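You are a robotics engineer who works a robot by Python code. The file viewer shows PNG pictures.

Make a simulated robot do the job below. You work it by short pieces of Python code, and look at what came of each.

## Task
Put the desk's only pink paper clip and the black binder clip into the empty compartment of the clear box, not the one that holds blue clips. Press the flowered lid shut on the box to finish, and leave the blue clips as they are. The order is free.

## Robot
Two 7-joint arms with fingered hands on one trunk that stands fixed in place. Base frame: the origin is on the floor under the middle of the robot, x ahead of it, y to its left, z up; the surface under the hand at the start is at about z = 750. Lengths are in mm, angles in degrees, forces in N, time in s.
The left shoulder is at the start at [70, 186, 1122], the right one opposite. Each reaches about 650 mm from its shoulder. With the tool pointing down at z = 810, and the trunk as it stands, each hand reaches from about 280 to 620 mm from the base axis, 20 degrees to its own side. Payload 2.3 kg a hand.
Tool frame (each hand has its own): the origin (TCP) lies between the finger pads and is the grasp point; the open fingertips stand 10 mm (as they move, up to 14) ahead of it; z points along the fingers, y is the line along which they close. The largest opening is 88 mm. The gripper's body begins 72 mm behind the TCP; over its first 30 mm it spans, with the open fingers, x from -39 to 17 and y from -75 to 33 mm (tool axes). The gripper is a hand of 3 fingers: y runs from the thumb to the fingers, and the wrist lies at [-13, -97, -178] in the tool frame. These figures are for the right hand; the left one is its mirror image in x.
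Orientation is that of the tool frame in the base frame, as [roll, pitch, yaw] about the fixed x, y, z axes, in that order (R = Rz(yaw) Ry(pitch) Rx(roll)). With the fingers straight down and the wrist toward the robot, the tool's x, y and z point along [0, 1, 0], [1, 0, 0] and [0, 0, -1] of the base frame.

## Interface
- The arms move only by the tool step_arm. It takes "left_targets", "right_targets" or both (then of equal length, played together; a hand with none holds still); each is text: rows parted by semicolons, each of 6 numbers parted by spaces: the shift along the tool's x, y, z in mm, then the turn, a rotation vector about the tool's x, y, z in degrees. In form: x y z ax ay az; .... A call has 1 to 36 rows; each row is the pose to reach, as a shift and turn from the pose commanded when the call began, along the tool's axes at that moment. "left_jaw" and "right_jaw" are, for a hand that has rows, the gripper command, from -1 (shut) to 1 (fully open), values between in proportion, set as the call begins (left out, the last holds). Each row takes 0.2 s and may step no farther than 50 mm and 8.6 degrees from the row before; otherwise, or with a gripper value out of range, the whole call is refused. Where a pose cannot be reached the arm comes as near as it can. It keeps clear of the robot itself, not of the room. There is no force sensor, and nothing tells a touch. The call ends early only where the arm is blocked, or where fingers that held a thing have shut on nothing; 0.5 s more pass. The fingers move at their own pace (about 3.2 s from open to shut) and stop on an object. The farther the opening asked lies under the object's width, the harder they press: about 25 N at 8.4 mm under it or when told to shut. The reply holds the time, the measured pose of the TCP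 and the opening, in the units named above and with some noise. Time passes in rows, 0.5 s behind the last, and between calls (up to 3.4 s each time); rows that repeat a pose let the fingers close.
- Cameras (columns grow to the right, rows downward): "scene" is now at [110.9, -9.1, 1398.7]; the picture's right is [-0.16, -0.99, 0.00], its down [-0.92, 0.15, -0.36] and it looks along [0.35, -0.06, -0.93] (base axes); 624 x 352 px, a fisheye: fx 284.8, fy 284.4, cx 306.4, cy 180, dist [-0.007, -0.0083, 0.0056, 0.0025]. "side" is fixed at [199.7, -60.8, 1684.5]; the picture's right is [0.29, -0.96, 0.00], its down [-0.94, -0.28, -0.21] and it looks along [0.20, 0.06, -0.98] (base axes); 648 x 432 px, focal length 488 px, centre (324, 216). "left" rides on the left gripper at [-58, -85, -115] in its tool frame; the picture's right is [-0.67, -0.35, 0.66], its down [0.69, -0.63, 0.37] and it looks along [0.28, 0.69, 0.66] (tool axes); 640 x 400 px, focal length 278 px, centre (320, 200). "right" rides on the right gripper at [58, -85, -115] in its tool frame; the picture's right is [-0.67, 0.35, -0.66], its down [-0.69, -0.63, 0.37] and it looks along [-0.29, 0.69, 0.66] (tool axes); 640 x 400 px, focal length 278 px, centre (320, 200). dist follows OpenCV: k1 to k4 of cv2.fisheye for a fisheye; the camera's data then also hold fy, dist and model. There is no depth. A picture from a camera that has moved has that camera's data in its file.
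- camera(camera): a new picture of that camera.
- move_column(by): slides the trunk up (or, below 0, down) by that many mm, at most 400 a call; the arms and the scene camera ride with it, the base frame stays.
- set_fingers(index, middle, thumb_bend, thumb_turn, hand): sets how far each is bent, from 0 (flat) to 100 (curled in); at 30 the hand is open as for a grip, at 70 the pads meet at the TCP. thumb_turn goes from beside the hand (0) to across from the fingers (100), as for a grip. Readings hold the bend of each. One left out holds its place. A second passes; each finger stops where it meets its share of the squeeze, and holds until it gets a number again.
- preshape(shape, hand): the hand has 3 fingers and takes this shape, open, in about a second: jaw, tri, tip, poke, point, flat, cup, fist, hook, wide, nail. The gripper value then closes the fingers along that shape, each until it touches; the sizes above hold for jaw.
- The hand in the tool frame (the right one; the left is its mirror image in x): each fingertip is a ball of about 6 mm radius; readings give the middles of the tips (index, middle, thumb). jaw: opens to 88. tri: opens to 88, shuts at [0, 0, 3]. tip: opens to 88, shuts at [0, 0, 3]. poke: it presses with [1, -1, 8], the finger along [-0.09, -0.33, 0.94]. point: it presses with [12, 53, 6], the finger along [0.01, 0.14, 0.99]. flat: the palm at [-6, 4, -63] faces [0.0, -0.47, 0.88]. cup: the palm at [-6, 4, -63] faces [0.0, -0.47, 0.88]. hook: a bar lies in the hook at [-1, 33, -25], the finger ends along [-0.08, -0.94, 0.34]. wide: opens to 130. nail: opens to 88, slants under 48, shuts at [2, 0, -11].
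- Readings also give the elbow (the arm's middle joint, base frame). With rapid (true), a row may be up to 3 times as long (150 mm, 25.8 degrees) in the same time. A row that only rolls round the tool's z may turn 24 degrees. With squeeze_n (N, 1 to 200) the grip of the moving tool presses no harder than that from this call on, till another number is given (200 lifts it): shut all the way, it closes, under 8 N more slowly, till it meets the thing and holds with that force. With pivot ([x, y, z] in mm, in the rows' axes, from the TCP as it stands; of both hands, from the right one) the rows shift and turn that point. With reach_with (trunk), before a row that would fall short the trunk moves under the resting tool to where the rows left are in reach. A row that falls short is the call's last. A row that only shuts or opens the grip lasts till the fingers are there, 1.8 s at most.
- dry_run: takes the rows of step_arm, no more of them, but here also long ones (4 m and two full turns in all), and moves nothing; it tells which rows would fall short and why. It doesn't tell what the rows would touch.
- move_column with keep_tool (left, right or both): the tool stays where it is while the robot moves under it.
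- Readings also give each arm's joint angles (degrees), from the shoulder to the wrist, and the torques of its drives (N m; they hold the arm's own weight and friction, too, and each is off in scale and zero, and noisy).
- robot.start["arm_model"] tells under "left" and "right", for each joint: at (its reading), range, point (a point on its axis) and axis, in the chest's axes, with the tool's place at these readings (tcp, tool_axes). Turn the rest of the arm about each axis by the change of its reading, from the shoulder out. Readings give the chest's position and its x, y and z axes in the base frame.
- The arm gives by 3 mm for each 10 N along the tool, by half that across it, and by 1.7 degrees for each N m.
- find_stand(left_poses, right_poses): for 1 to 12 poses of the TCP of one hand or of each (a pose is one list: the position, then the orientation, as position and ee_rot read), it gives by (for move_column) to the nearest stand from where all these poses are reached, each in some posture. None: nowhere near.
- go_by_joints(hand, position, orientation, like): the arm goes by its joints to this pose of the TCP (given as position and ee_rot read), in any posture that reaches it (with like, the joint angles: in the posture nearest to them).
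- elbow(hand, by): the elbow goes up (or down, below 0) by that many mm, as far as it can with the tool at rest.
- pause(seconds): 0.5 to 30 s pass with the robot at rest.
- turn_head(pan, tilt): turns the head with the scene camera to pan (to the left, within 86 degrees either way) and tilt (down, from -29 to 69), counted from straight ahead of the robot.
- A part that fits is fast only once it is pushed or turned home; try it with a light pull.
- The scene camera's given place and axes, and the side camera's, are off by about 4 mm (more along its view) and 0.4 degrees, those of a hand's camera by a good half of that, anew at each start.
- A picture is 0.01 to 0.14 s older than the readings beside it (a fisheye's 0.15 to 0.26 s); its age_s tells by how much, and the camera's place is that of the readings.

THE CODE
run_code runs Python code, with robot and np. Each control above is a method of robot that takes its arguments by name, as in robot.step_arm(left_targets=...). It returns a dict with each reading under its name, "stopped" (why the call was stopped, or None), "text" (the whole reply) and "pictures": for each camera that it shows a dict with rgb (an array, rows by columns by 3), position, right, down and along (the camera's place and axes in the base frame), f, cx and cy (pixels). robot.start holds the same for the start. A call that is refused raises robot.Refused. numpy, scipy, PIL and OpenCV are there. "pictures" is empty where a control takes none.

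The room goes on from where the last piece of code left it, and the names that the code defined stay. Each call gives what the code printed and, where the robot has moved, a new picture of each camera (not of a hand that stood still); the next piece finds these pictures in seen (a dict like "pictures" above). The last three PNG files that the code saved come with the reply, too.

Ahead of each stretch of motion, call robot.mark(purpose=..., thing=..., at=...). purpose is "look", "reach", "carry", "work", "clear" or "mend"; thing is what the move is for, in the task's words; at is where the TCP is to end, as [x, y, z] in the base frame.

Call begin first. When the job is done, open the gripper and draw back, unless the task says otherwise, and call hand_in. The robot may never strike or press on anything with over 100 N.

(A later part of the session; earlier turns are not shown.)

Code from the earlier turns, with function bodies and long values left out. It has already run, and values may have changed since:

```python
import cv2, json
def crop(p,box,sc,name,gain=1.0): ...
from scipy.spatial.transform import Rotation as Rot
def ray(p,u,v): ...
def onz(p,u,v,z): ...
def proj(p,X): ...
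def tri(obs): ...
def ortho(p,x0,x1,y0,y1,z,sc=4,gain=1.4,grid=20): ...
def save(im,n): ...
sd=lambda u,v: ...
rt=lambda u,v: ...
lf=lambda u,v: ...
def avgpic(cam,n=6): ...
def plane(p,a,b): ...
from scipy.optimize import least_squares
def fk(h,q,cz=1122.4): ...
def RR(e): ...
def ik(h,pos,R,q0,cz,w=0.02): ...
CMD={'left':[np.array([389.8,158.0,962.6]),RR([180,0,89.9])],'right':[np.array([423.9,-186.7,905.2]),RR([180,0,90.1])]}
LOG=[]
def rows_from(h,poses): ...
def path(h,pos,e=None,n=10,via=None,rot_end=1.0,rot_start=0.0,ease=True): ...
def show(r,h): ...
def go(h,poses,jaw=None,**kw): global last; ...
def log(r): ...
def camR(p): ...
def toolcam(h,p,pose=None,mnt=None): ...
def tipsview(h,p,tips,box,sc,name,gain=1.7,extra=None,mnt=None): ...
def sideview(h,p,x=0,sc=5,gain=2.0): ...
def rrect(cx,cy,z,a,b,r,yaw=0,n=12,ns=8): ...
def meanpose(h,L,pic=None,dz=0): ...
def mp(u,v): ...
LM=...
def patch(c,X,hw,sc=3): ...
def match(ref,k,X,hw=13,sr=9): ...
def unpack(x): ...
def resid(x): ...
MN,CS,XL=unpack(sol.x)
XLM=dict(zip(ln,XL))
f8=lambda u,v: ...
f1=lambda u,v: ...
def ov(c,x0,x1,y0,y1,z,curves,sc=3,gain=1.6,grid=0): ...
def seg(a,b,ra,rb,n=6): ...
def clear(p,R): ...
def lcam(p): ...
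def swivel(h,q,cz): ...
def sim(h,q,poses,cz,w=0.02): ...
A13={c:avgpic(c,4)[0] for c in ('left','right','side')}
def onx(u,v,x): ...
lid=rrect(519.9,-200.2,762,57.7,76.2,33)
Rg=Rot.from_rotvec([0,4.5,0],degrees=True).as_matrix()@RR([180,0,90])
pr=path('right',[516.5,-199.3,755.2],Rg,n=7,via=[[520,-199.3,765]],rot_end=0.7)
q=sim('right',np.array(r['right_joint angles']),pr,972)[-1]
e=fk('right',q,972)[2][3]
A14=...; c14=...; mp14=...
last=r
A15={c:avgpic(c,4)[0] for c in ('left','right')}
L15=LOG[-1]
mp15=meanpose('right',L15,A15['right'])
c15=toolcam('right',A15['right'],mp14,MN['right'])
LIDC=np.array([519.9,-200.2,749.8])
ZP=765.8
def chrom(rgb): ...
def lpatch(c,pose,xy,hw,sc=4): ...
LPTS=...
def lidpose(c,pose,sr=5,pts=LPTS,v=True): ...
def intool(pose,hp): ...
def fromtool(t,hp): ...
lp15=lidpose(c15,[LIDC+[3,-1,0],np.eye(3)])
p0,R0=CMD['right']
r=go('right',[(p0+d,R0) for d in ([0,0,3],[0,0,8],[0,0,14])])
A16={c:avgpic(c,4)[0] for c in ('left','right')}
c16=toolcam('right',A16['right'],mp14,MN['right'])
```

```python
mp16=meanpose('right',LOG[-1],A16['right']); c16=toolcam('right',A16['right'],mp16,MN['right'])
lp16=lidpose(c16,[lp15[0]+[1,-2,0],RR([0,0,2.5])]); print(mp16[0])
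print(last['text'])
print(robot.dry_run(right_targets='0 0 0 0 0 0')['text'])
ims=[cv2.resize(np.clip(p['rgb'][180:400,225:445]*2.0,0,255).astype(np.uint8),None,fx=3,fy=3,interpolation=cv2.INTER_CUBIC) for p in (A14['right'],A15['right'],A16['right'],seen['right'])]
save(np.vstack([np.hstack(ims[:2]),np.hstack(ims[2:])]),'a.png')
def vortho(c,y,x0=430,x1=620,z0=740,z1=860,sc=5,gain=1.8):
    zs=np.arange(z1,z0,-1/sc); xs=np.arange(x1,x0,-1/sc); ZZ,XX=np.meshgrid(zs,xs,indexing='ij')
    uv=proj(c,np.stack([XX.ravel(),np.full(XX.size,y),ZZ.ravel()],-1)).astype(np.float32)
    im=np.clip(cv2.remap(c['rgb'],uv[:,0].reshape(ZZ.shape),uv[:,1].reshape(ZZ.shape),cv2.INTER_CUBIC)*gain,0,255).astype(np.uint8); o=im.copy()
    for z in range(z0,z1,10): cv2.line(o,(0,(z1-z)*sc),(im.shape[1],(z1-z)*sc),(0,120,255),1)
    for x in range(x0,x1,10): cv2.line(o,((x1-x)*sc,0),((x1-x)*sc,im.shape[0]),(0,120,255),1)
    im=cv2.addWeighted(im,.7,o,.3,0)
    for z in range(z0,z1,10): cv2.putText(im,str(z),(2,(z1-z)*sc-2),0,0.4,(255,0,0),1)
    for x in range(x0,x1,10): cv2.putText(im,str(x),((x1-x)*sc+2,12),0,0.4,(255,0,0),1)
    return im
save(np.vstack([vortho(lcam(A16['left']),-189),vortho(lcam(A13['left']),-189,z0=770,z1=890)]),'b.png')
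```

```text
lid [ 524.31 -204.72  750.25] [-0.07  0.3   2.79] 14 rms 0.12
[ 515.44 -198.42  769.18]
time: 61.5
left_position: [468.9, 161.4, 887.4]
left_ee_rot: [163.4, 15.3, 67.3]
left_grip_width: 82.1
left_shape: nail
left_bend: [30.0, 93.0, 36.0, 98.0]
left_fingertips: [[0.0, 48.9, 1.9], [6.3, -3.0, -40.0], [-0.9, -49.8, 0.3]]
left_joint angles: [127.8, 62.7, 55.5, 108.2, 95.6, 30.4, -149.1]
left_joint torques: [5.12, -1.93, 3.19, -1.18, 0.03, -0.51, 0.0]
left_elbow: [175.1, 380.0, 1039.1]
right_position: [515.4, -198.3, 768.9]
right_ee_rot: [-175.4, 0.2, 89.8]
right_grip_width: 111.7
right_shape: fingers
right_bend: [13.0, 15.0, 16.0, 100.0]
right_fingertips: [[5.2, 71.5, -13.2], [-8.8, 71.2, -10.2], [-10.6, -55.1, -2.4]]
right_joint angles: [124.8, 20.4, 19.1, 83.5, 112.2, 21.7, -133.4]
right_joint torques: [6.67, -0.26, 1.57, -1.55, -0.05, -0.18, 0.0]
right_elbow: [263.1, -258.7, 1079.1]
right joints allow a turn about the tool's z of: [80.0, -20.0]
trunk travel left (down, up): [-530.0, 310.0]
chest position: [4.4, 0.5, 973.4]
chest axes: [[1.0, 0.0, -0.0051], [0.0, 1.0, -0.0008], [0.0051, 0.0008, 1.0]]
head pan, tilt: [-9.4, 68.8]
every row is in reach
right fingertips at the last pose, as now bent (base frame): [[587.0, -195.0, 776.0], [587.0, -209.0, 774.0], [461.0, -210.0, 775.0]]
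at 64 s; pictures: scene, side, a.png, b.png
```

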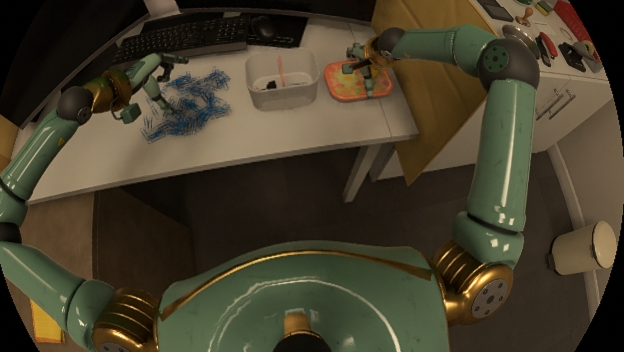

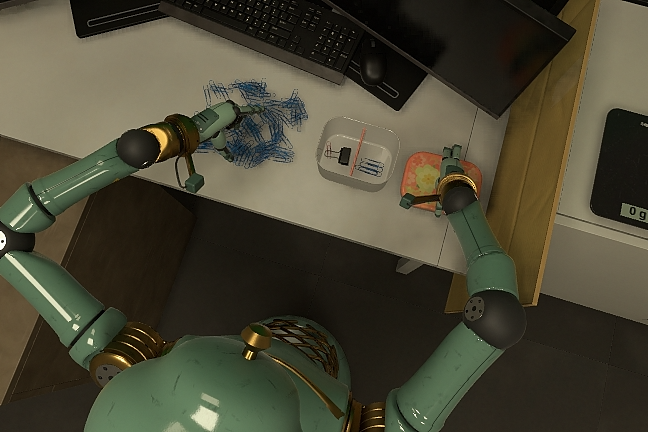

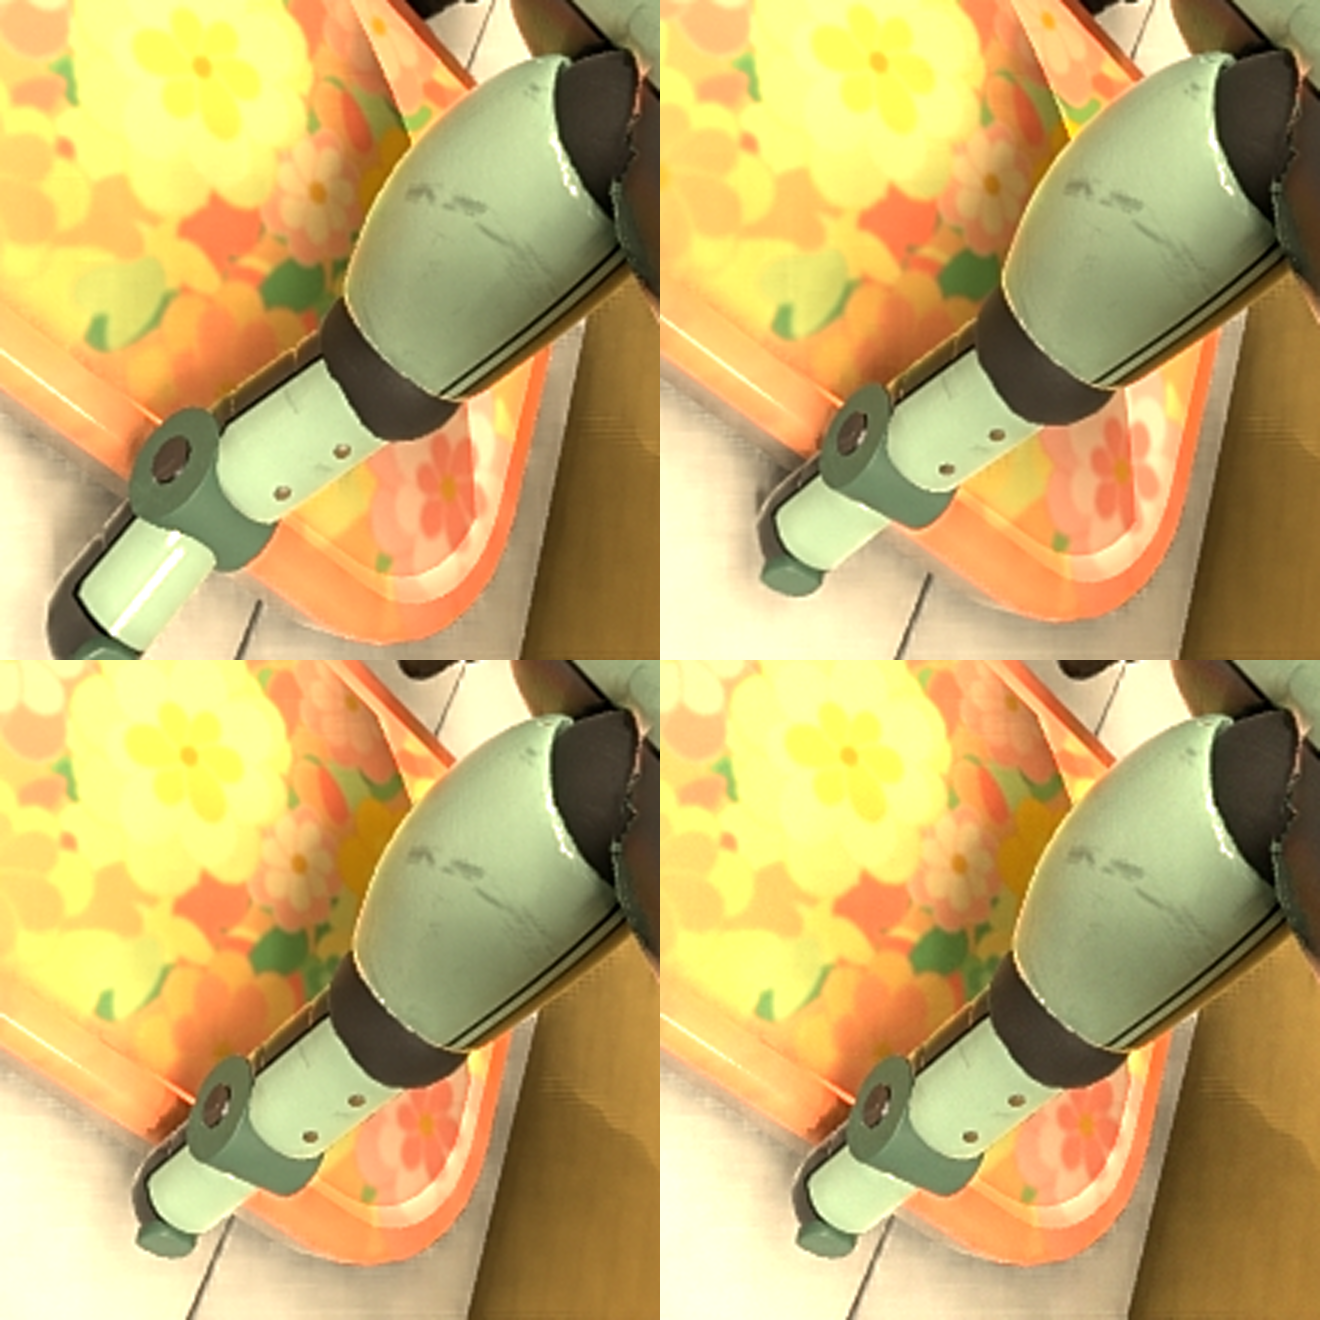

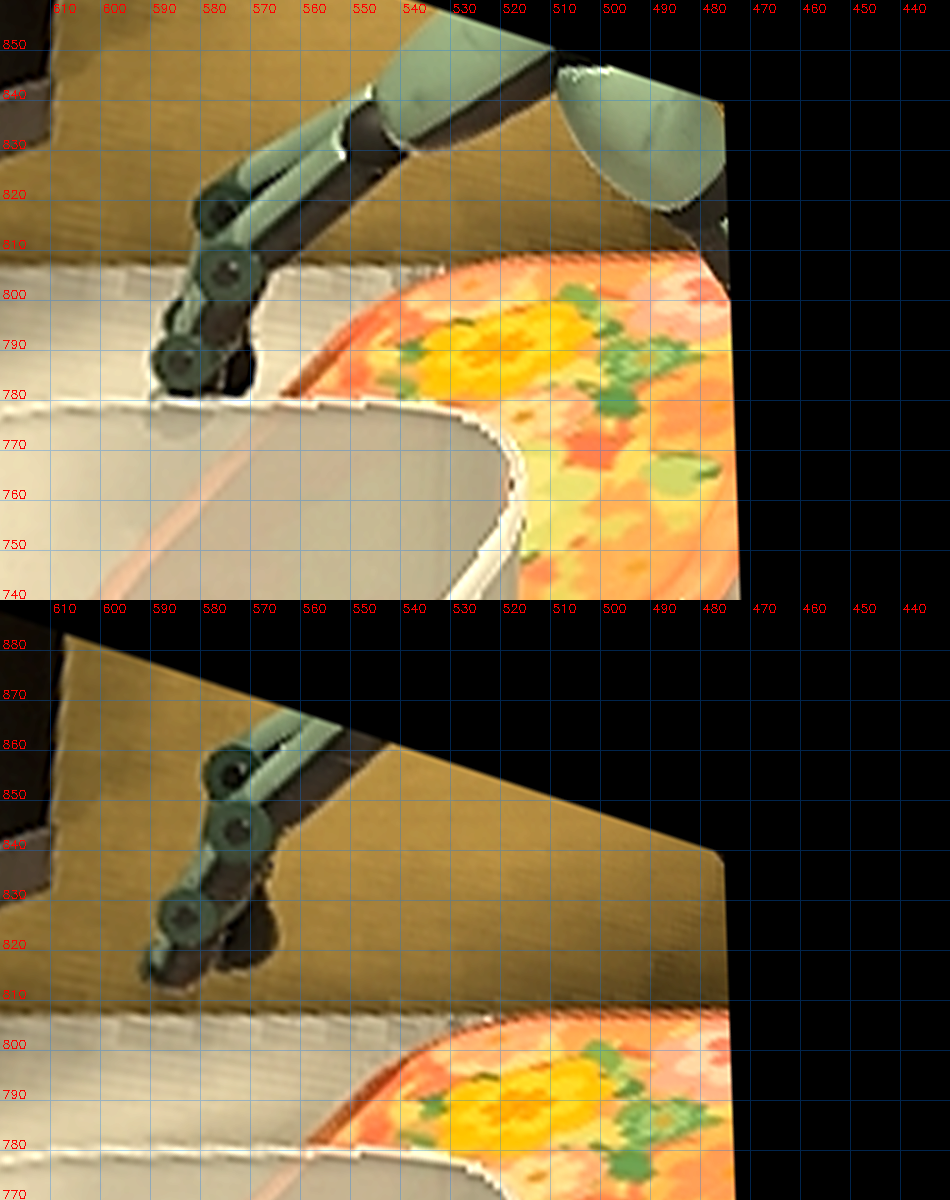

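```python
robot.mark(purpose='mend',thing='flowered lid',at=[518,-204,756])
r=robot.preshape(shape='wide',hand='right'); log(r); print(r['right_fingertips'])
Rg=RR([0,0,2.8])@Rot.from_rotvec([0,3,0],degrees=True).as_matrix()@RR([180,0,90])
r=go('right',path('right',[518.6,-204.3,755.6],Rg,n=4,via=[[521,-204.3,767]]))
A17=avgpic('right',3)[0]; mp17=meanpose('right',LOG[-1],A17)
lp17=lidpose(toolcam('right',A17,mp17,MN['right']),lp16)
r=go('right',path('right',CMD['right'][0],n=1),jaw=-1,squeeze_n=12)
A18={c:avgpic(c,4)[0] for c in ('left','right')}
c18=toolcam('right',A18['right'],mp17,MN['right']); lp18=lidpose(c18,[lp17[0]+[-3,0,0],lp17[1]],sr=6)
print(mp17[0]+np.array(r['right_fingertips'])@mp17[1].T)
print(robot.dry_run(right_targets='0 0 0 0 0 0')['text'])
save(vortho(lcam(A18['left']),-192),'b.png'); crop(A18['right'],(200,120,440,400),4,'a.png',1.8)
```

```text
[[5.2, 69.8, -12.3], [-8.8, 71.2, -10.2], [-0.3, -70.5, -12.8]]
stopped None t 65.8
 cmd [ 518.6 -204.3  755.6] [-177.     0.    92.8]
   position [518.7, -205.3, 755.2]
   ee_rot [-176.9, 0.0, 92.5]
   grip_width 129.7
   bend [13.0, 15.0, 0.0, 100.0]
   fingertips [[5.2, 69.8, -12.3], [-8.8, 71.2, -10.2], [-0.3, -70.5, -12.8]]
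   joint angles [122.9, 20.2, 16.2, 83.1, 112.9, 15.7, -136.2]
   joint torques [6.89, -1.07, 1.23, -1.66, -0.11, -0.31, 0.07]
   elbow [267.1, -261.5, 1069.7]
   chest [4.4, 0.5, 973.4]
lid [ 524.71 -205.42  750.09] [0.01 0.06 2.9 ] 15 rms 0.12
stopped None t 69.0
 cmd [ 518.6 -204.3  755.6] [-177.     0.    92.8]
   position [518.3, -204.8, 759.2]
   ee_rot [-177.1, 0.1, 92.6]
   grip_width 107.3
   bend [26.0, 26.0, 0.0, 100.0]
   fingertips [[4.7, 57.6, -2.0], [-7.9, 56.6, 0.7], [1.4, -64.0, -6.3]]
   joint angles [123.0, 20.6, 16.8, 82.7, 113.2, 16.4, -137.0]
   joint torques [1.91, -1.07, -0.5, 1.37, 0.05, 0.64, 0.02]
   elbow [263.6, -260.8, 1073.8]
   chest [4.3, 1.2, 972.6]
Traceback (most recent call last):
  File "code37", line 10, in <module>
    c18=toolcam('right',A18['right'],mp17,MN['right']); lp18=lidpose(c18,[lp17[0]+[-3,0,0],lp17[1]],sr=6)
                                                             ~~~~~~~^^^^^^^^^^^^^^^^^^^^^^^^^^^^^^^^^^^^^
  File "code35", line 24, in lidpose
    s=least_squares(lambda x:(proj(c,Xo@mk(x)[1].T+mk(x)[0])-U).ravel(),np.zeros(6),loss='soft_l1',f_scale=0.3)
  File "code35", line 24, in <lambda>
    s=least_squares(lambda x:(proj(c,Xo@mk(x)[1].T+mk(x)[0])-U).ravel(),np.zeros(6),loss='soft_l1',f_scale=0.3)
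                                     ~~^~~~~~~~~~~
ValueError: matmul: Input operand 1 has a mismatch in its core dimension 0, with gufunc signature (n?,k),(k,m?)->(n?,m?) (size 3 is different from 0)
at 69 s; pictures: scene, right, side
```

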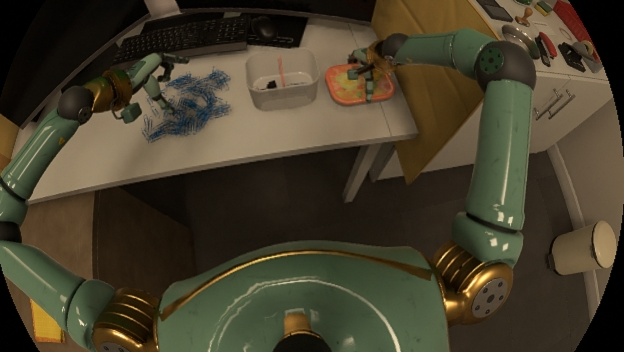

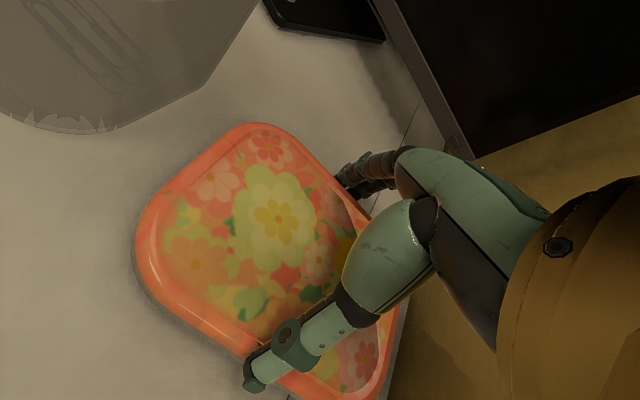

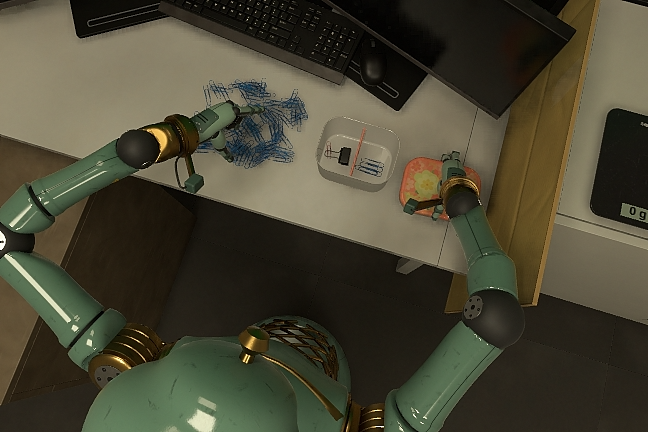

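```python
Lx={'cmd':{'right':[np.array(last['right_position']),RR(last['right_ee_rot'])]},'r':last}
mp18=meanpose('right',Lx,A18['right']);print(mp18[0])
c18=toolcam('right',A18['right'],mp18,MN['right']); lp18=lidpose(c18,[lp17[0]+[-12,0,0],lp17[1]],sr=6)
print(mp18[0]+np.array(r['right_fingertips'])@mp18[1].T)
lp18b=lidpose(toolcam('right',seen['right'],mp18,MN['right']),lp18)
print(robot.dry_run(right_targets='0 0 0 0 0 0')['text'])
save(vortho(lcam(A18['left']),-192),'b.png'); crop(A18['right'],(200,120,440,400),4,'a.png',1.8)
```

```text
[ 518.16 -204.29  759.82]
lid [ 512.68 -206.07  749.78] [-0.01  0.06  3.61] 15 rms 0.08
[[ 575.51 -196.97  758.99]
 [ 574.96 -209.61  756.36]
 [ 454.54 -205.77  769.25]]
lid [ 512.36 -206.08  749.78] [0.06 0.11 3.62] 15 rms 0.1
every row is in reach
right fingertips at the last pose, as now bent (base frame): [[573.0, -197.0, 753.0], [574.0, -211.0, 751.0], [454.0, -207.0, 765.0]]
at 71 s; pictures: scene, side, b.png, a.png
```

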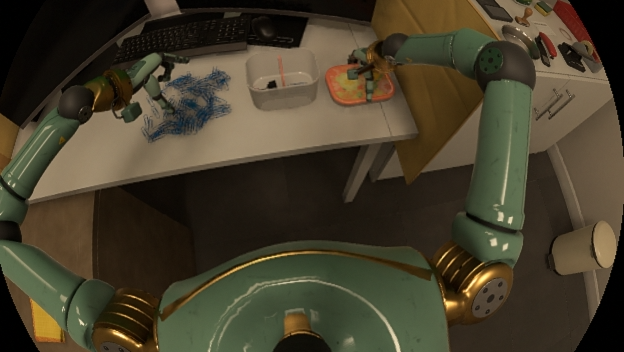

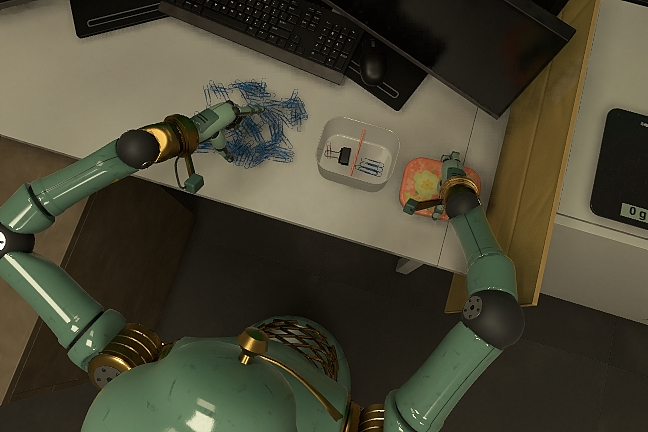

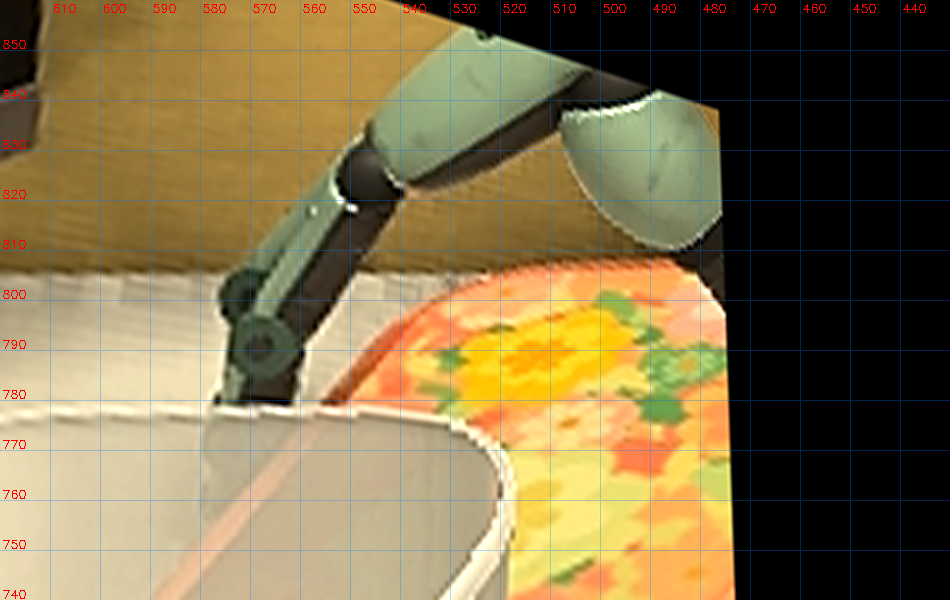

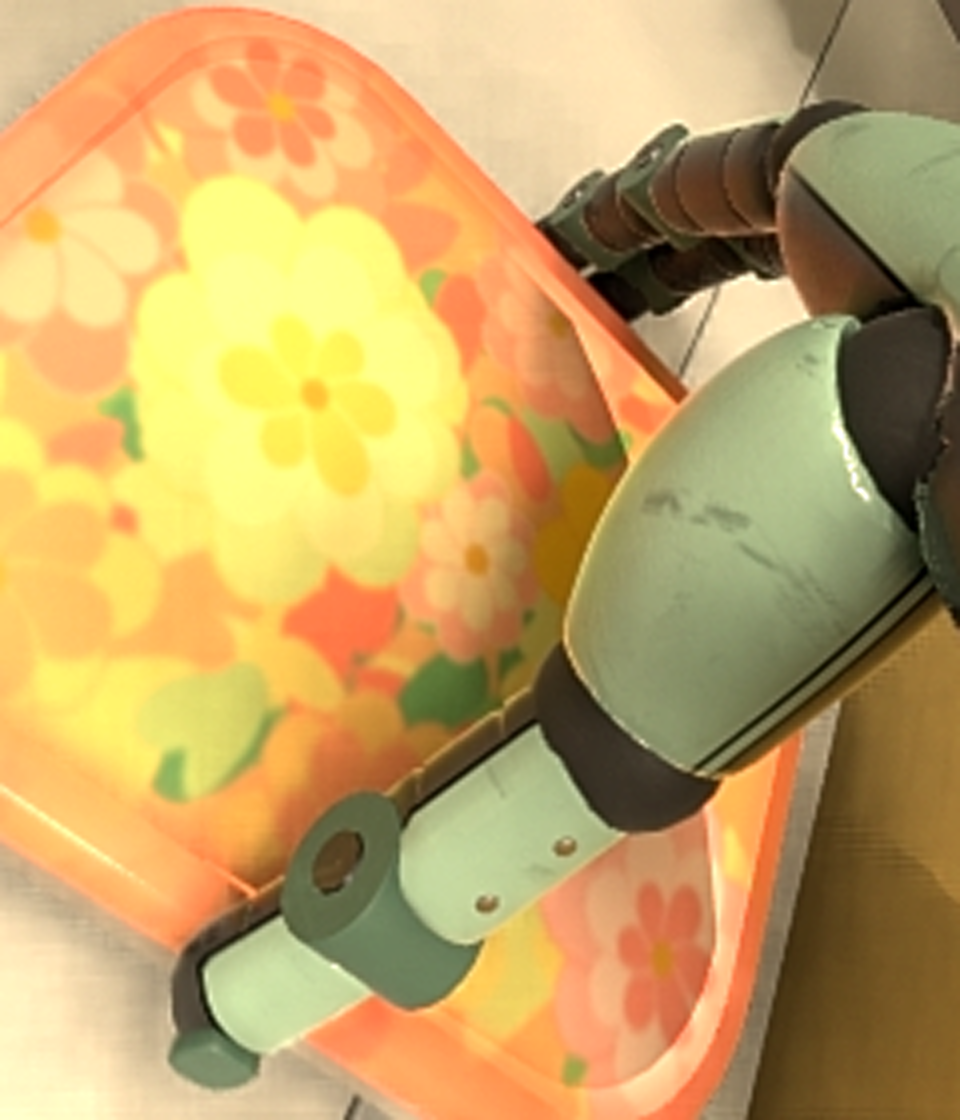

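```python
Rg=RR([0,0,3.6])@Rot.from_rotvec([0,6,0],degrees=True).as_matrix()@RR([180,0,90])
r=go('right',path('right',[504,-205.5,758.5],Rg,n=6,via=[[519,-204.5,766],[512,-205,764]]),jaw=1)
r=robot.set_fingers(hand='right',index=14,middle=15,thumb_bend=12,thumb_turn=97); log(r); last=r; show(r,'right')
A19={c:avgpic(c,4)[0] for c in ('left','right')}; mp19=meanpose('right',LOG[-1],A19['right'])
save(vortho(lcam(A19['left']),-190),'b.png'); crop(A19['right'],(200,120,440,400),4,'a.png',1.8)
print(mp19[0],mp19[0]+np.array(r['right_fingertips'])@mp19[1].T)
lp19=lidpose(toolcam('right',A19['right'],mp19,MN['right']),lp18)
```

```text
stopped None t 74.7
 cmd [ 504.  -205.5  758.5] [-174.     0.    93.6]
   position [503.2, -206.7, 758.3]
   ee_rot [-173.9, 0.0, 93.7]
   grip_width 130.1
   bend [13.0, 15.0, 0.0, 100.0]
   fingertips [[4.7, 71.1, -11.9], [-8.5, 70.7, -10.3], [0.1, -71.5, -13.2]]
   joint angles [124.3, 23.7, 19.2, 85.4, 113.7, 20.4, -140.7]
   joint torques [6.46, -0.42, 1.68, -1.49, 0.01, -0.2, 0.0]
   elbow [259.0, -270.5, 1075.1]
   chest [5.8, 1.6, 972.5]
stopped None t 76.0
 cmd [ 504.  -205.5  758.5] [-174.     0.    93.6]
   position [502.9, -205.6, 760.8]
   ee_rot [-174.3, 0.0, 93.7]
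   grip_width 111.4
   bend [16.0, 19.0, 20.0, 92.0]
   fingertips [[7.2, 65.2, -7.2], [-8.3, 65.9, -1.6], [5.5, -60.8, -2.0]]
   joint angles [124.4, 23.7, 19.1, 85.3, 113.6, 20.2, -140.5]
   joint torques [5.74, -1.12, 0.22, -0.2, -0.07, 0.1, 0.07]
   elbow [259.0, -270.5, 1075.1]
   chest [3.9, -0.2, 971.3]
[ 503.23 -205.2   760.17] [[ 568.22 -193.74  760.86]
 [ 569.37 -209.19  755.21]
 [ 442.7  -203.65  768.19]]
Traceback (most recent call last):
  File "code39", line 8, in <module>
    lp19=lidpose(toolcam('right',A19['right'],mp19,MN['right']),lp18)
  File "code35", line 24, in lidpose
    s=least_squares(lambda x:(proj(c,Xo@mk(x)[1].T+mk(x)[0])-U).ravel(),np.zeros(6),loss='soft_l1',f_scale=0.3)
  File "code35", line 24, in <lambda>
    s=least_squares(lambda x:(proj(c,Xo@mk(x)[1].T+mk(x)[0])-U).ravel(),np.zeros(6),loss='soft_l1',f_scale=0.3)
                                     ~~^~~~~~~~~~~
ValueError: matmul: Input operand 1 has a mismatch in its core dimension 0, with gufunc signature (n?,k),(k,m?)->(n?,m?) (size 3 is different from 0)
at 76 s; pictures: scene, right, side, b.png, a.png
```

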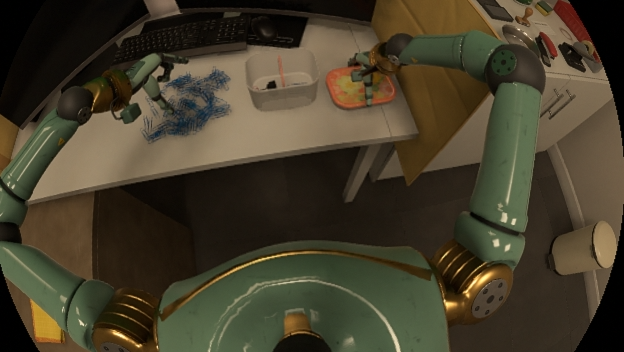

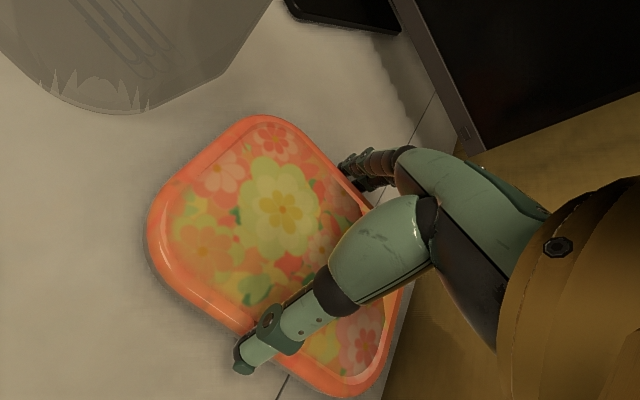

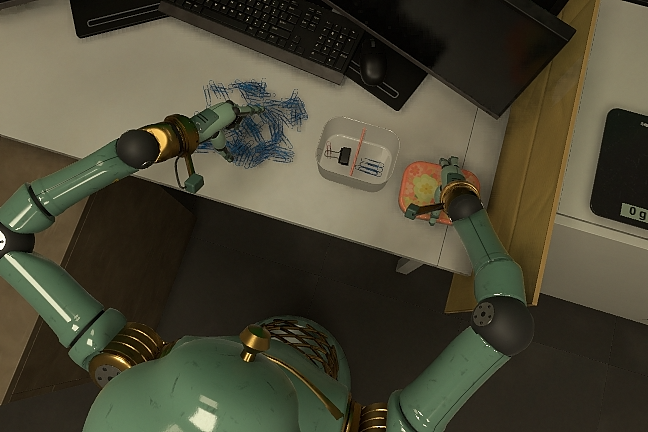

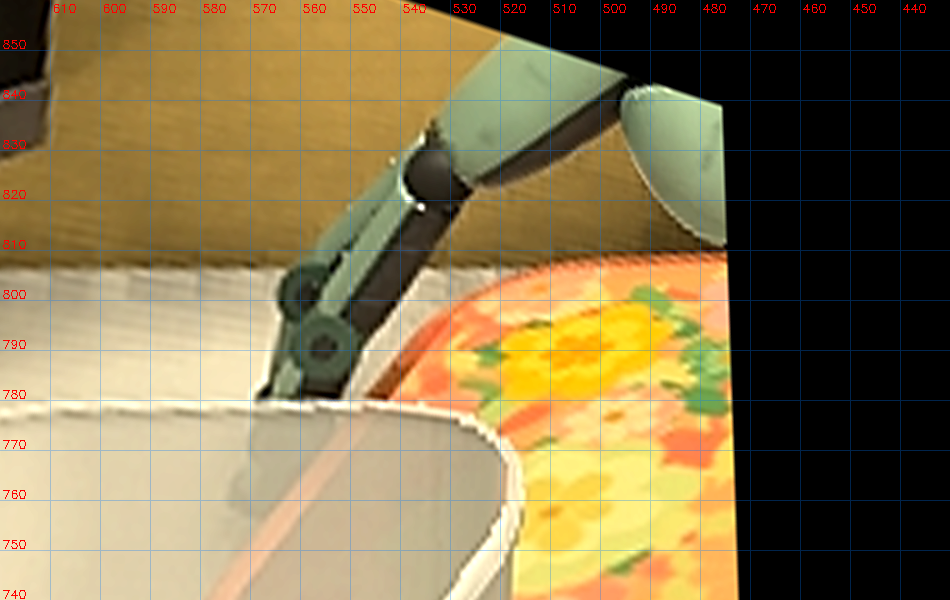

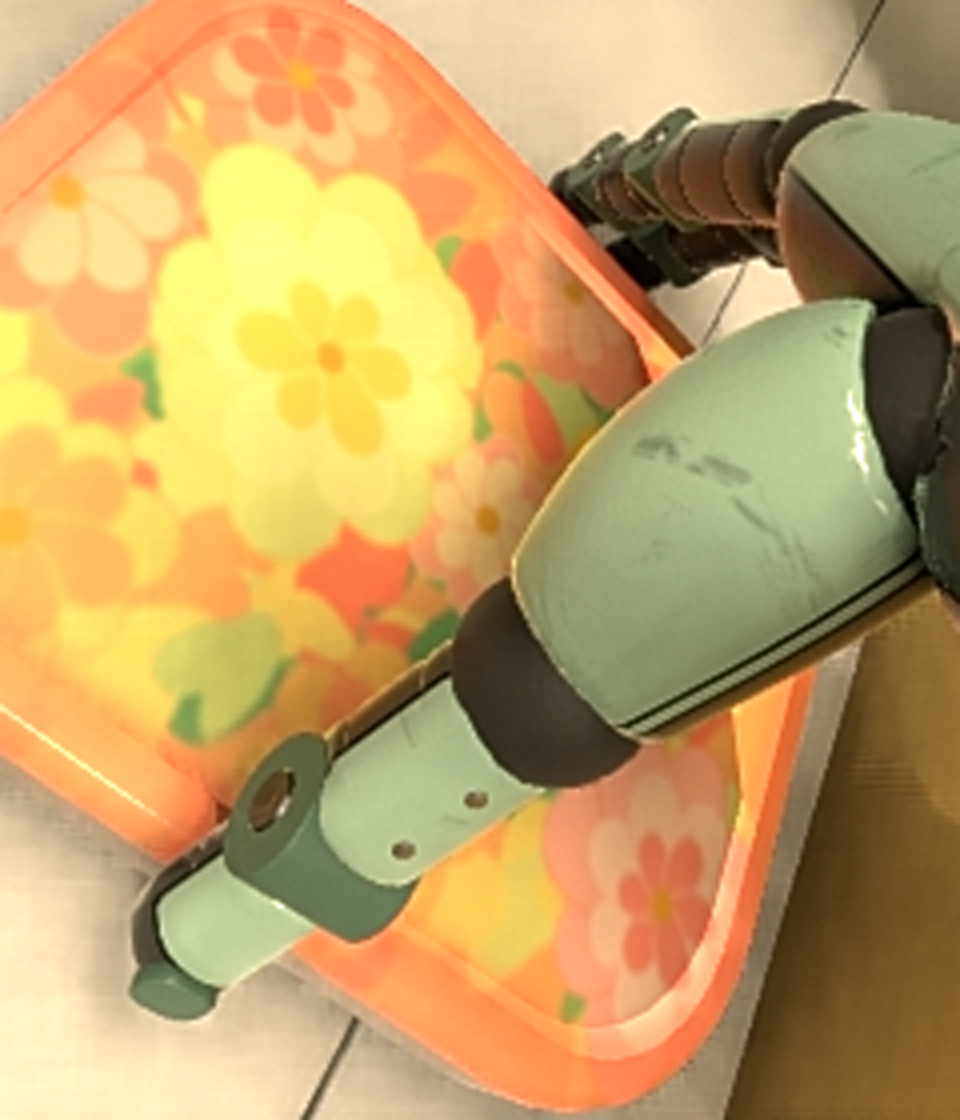

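```python
lp19=lidpose(toolcam('right',A19['right'],mp19,MN['right']),[lp18[0]+[-7,1,0],lp18[1]],sr=7)
lp19b=lidpose(toolcam('right',seen['right'],mp19,MN['right']),lp19)
def thumbslant(uv,tip):
    tip=np.array(tip)
    for dx in (6.5,7.5,8.5):
        ip=onx(*uv,tip[0]*0.8+dx); d=tip-ip; print('  ',dx,ip,'len',round(np.hypot(d[1],d[2]),1),'slant',round(np.degrees(np.arctan2(-d[1],d[2]))))
for n,uv,t in (('jaw',(279.6,307.6),[0.5,-50.2,.8]),('wide',(280.6,332.6),[0,-70.5,-12.6]),('try1',(225+190/3-.3,180+433/3-.3),[-5.1,-58.3,-2.7]),('free',(225+215/3-.3,180+443/3-.3),[-10.6,-55.1,-2.4]),('try2',(200+338/4-.4,120+860/4-.4),[1.4,-64,-6.3]),('now',(267.4,319.6),[5.5,-60.8,-2])):
    print(n);thumbslant(uv,t)
print(robot.dry_run(right_targets='0 0 0 0 0 0')['text'])
```

```text
lid [ 504.41 -205.79  749.53] [-0.1   0.08  4.84] 14 rms 0.14
lid [ 504.42 -205.85  749.4 ] [-0.09  0.13  4.83] 14 rms 0.13
jaw
   6.5 [  6.9  -43.53 -12.98] len 15.3 slant 26
   7.5 [  7.9  -44.41 -14.96] len 16.8 slant 20
   8.5 [  8.9  -45.28 -16.94] len 18.4 slant 16
wide
   6.5 [  6.5  -54.57 -22.01] len 18.5 slant 59
   7.5 [  7.5  -55.23 -23.8 ] len 18.9 slant 54
   8.5 [  8.5  -55.89 -25.59] len 19.6 slant 48
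try1
   6.5 [  2.42 -48.47 -17.25] len 17.6 slant 34
   7.5 [  3.42 -49.18 -19.  ] len 18.7 slant 29
   8.5 [  4.42 -49.9  -20.75] len 19.9 slant 25
free
   6.5 [ -1.98 -47.28 -16.89] len 16.5 slant 28
   7.5 [ -0.98 -47.97 -18.51] len 17.6 slant 24
   8.5 [  0.02 -48.65 -20.14] len 18.9 slant 20
try2
   6.5 [  7.62 -56.18 -26.9 ] len 22.0 slant 21
   7.5 [  8.62 -56.82 -28.63] len 23.5 slant 18
   8.5 [  9.62 -57.46 -30.37] len 24.9 slant 15
now
   6.5 [ 10.9  -51.59 -16.16] len 16.9 slant 33
   7.5 [ 11.9  -52.37 -18.24] len 18.3 slant 27
   8.5 [ 12.9  -53.15 -20.31] len 19.8 slant 23
every row is in reach
right fingertips at the last pose, as now bent (base frame): [[571.0, -195.0, 759.0], [573.0, -210.0, 752.0], [441.0, -204.0, 767.0]]
at 78 s; pictures: scene, side
```

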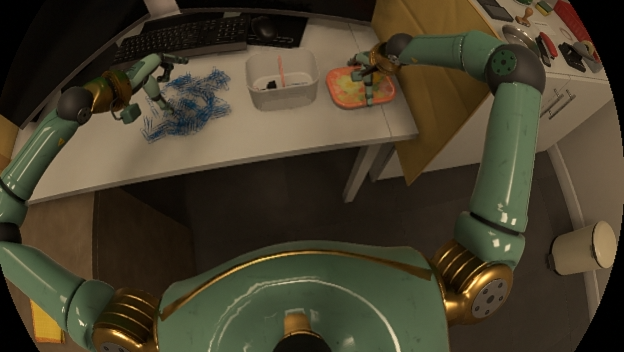

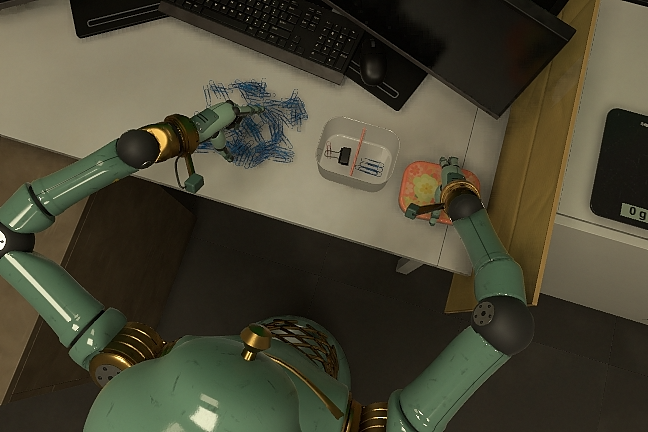

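```python
r=robot.set_fingers(hand='right',index=7,middle=5,thumb_bend=12,thumb_turn=100); log(r); last=r; show(r,'right')
A20={c:avgpic(c,4)[0] for c in ('left','right')}; mp20=meanpose('right',LOG[-1],A20['right'])
save(vortho(lcam(A20['left']),-189),'b.png'); crop(A20['right'],(200,120,440,400),4,'a.png',1.8)
print(mp20[0],mp20[0]+np.array(r['right_fingertips'])@mp20[1].T)
print(robot.dry_run(right_targets='0 0 0 0 0 0')['text'])
lp20=lidpose(toolcam('right',A20['right'],mp20,MN['right']),lp19)
```

```text
stopped None t 81.1
 cmd [ 504.  -205.5  758.5] [-174.     0.    93.6]
   position [504.6, -205.5, 758.0]
   ee_rot [-173.9, -0.1, 93.7]
   grip_width 120.8
   bend [8.0, 5.0, 17.0, 95.0]
   fingertips [[7.8, 73.6, -13.5], [-9.1, 83.1, -10.8], [0.3, -61.1, -3.0]]
   joint angles [124.2, 23.8, 19.2, 85.3, 113.8, 20.4, -140.7]
   joint torques [7.09, -0.57, 1.45, -1.36, -0.06, -0.29, 0.02]
   elbow [259.0, -270.5, 1075.1]
   chest [5.1, 1.5, 972.6]
[ 503.9  -205.55  758.77] [[ 577.87 -192.99  764.44]
 [ 588.09 -209.27  760.74]
 [ 443.57 -209.12  768.19]]
every row is in reach
right fingertips at the last pose, as now bent (base frame): [[577.0, -193.0, 764.0], [587.0, -210.0, 760.0], [442.0, -208.0, 767.0]]
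lid [ 506.43 -205.93  749.97] [-0.04  0.09  5.05] 15 rms 0.27
at 82 s; pictures: scene, right, side, b.png, a.png
```

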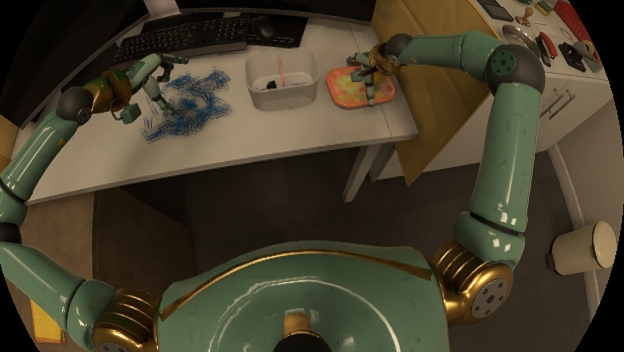

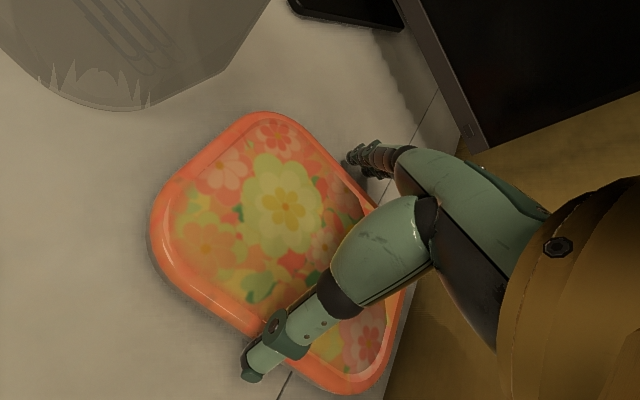

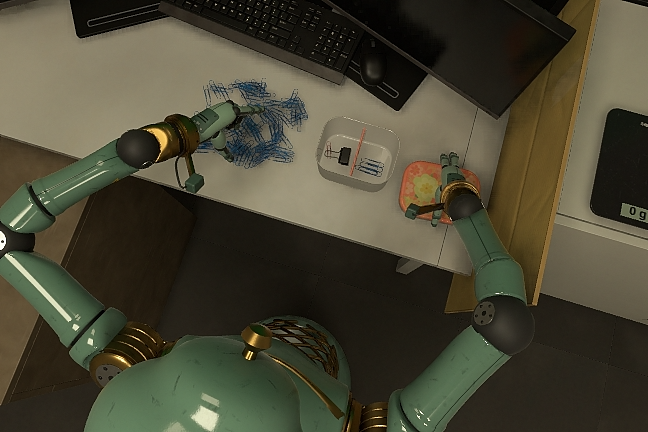

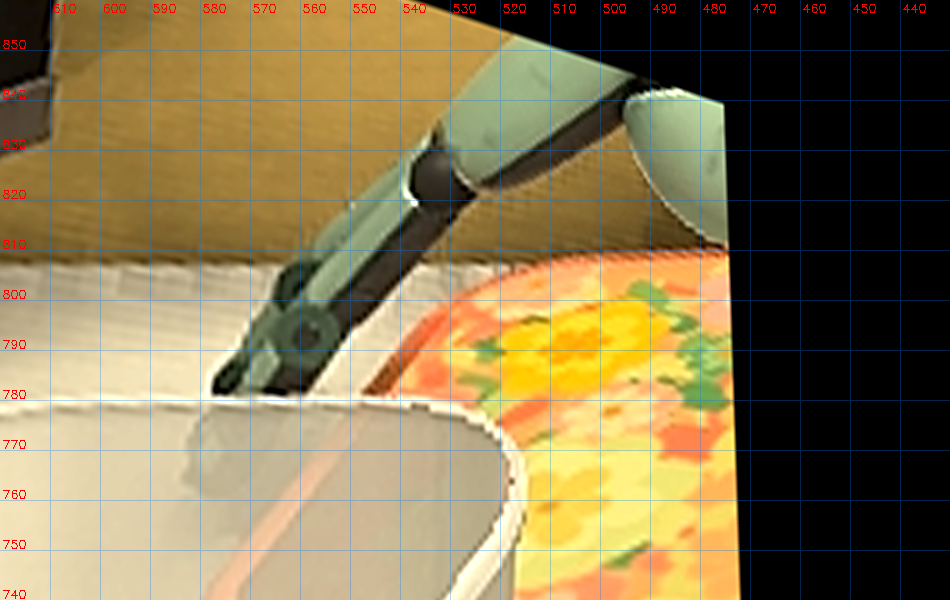

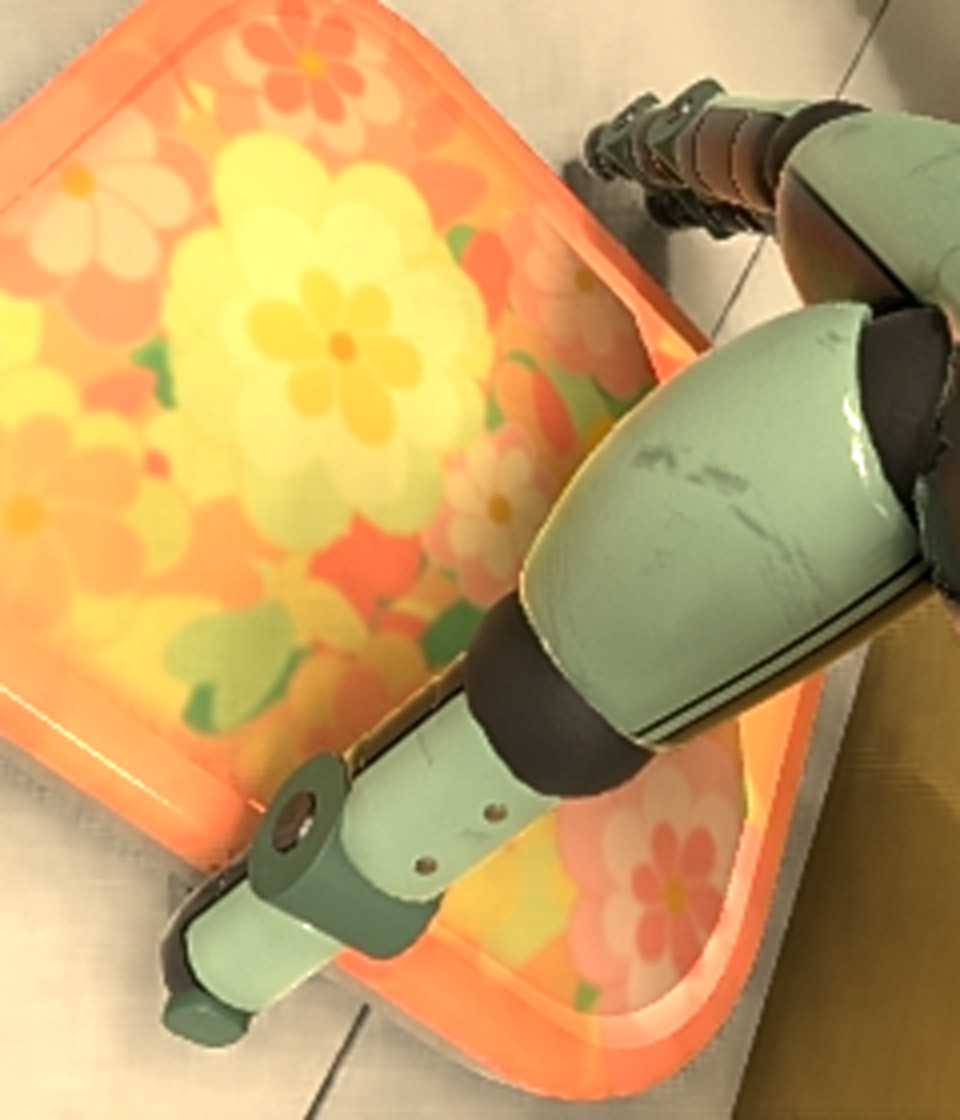

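```python
Rg=RR([0,0,5])@Rot.from_rotvec([0,4.5,0],degrees=True).as_matrix()@RR([180,0,90])
r=go('right',path('right',[499.2,-206.2,758.6],Rg,n=2),squeeze_n=10)
mp21=meanpose('right',LOG[-1])
r=robot.set_fingers(hand='right',index=10.5,middle=11.5,thumb_bend=50,thumb_turn=100); log(r); last=r; show(r,'right')
A21={c:avgpic(c,3)[0] for c in ('left','right')}; mp21=meanpose('right',LOG[-1],A21['right'])
save(vortho(lcam(A21['left']),-189),'b.png'); crop(A21['right'],(200,120,440,400),4,'a.png',1.8)
print(mp21[0],mp21[0]+np.array(r['right_fingertips'])@mp21[1].T)
print(robot.dry_run(right_targets='0 0 0 0 0 0')['text'])
lp21=lidpose(toolcam('right',A21['right'],mp21,MN['right']),lp20)
```

```text
stopped None t 84.7
 cmd [ 499.2 -206.2  758.6] [-175.5    0.    95. ]
   position [498.2, -207.9, 757.6]
   ee_rot [-175.4, -0.3, 95.0]
   grip_width 122.1
   bend [7.0, 5.0, 15.0, 96.0]
   fingertips [[8.3, 73.5, -14.0], [-9.1, 83.1, -10.8], [0.1, -61.7, -4.0]]
   joint angles [126.5, 23.1, 15.6, 89.2, 110.7, 15.5, -137.2]
   joint torques [7.34, -1.42, 1.57, -1.53, 0.02, -0.28, 0.03]
   elbow [253.2, -272.3, 1081.9]
   chest [5.0, 1.4, 972.6]
stopped None t 86.0
 cmd [ 499.2 -206.2  758.6] [-175.5    0.    95. ]
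   position [497.4, -206.0, 759.3]
   ee_rot [-175.4, -0.2, 94.9]
   grip_width 110.4
   bend [10.0, 11.0, 21.0, 100.0]
   fingertips [[8.3, 72.2, -11.1], [-9.4, 77.3, -6.1], [1.7, -53.3, -0.6]]
   joint angles [126.5, 23.0, 15.7, 89.2, 110.7, 15.7, -137.2]
   joint torques [6.67, -1.23, 0.74, -0.83, -0.1, -0.2, 0.07]
   elbow [253.2, -272.3, 1081.9]
   chest [4.7, 1.5, 972.6]
[ 498.03 -206.15  759.14] [[ 569.89 -191.58  764.47]
 [ 576.09 -208.8   759.05]
 [ 445.   -209.07  763.98]]
every row is in reach
right fingertips at the last pose, as now bent (base frame): [[570.0, -192.0, 763.0], [576.0, -209.0, 758.0], [445.0, -210.0, 762.0]]
lid [ 508.75 -205.47  749.6 ] [-0.01 -0.02  4.72] 15 rms 0.05
at 87 s; pictures: scene, right, side, b.png, a.png
```

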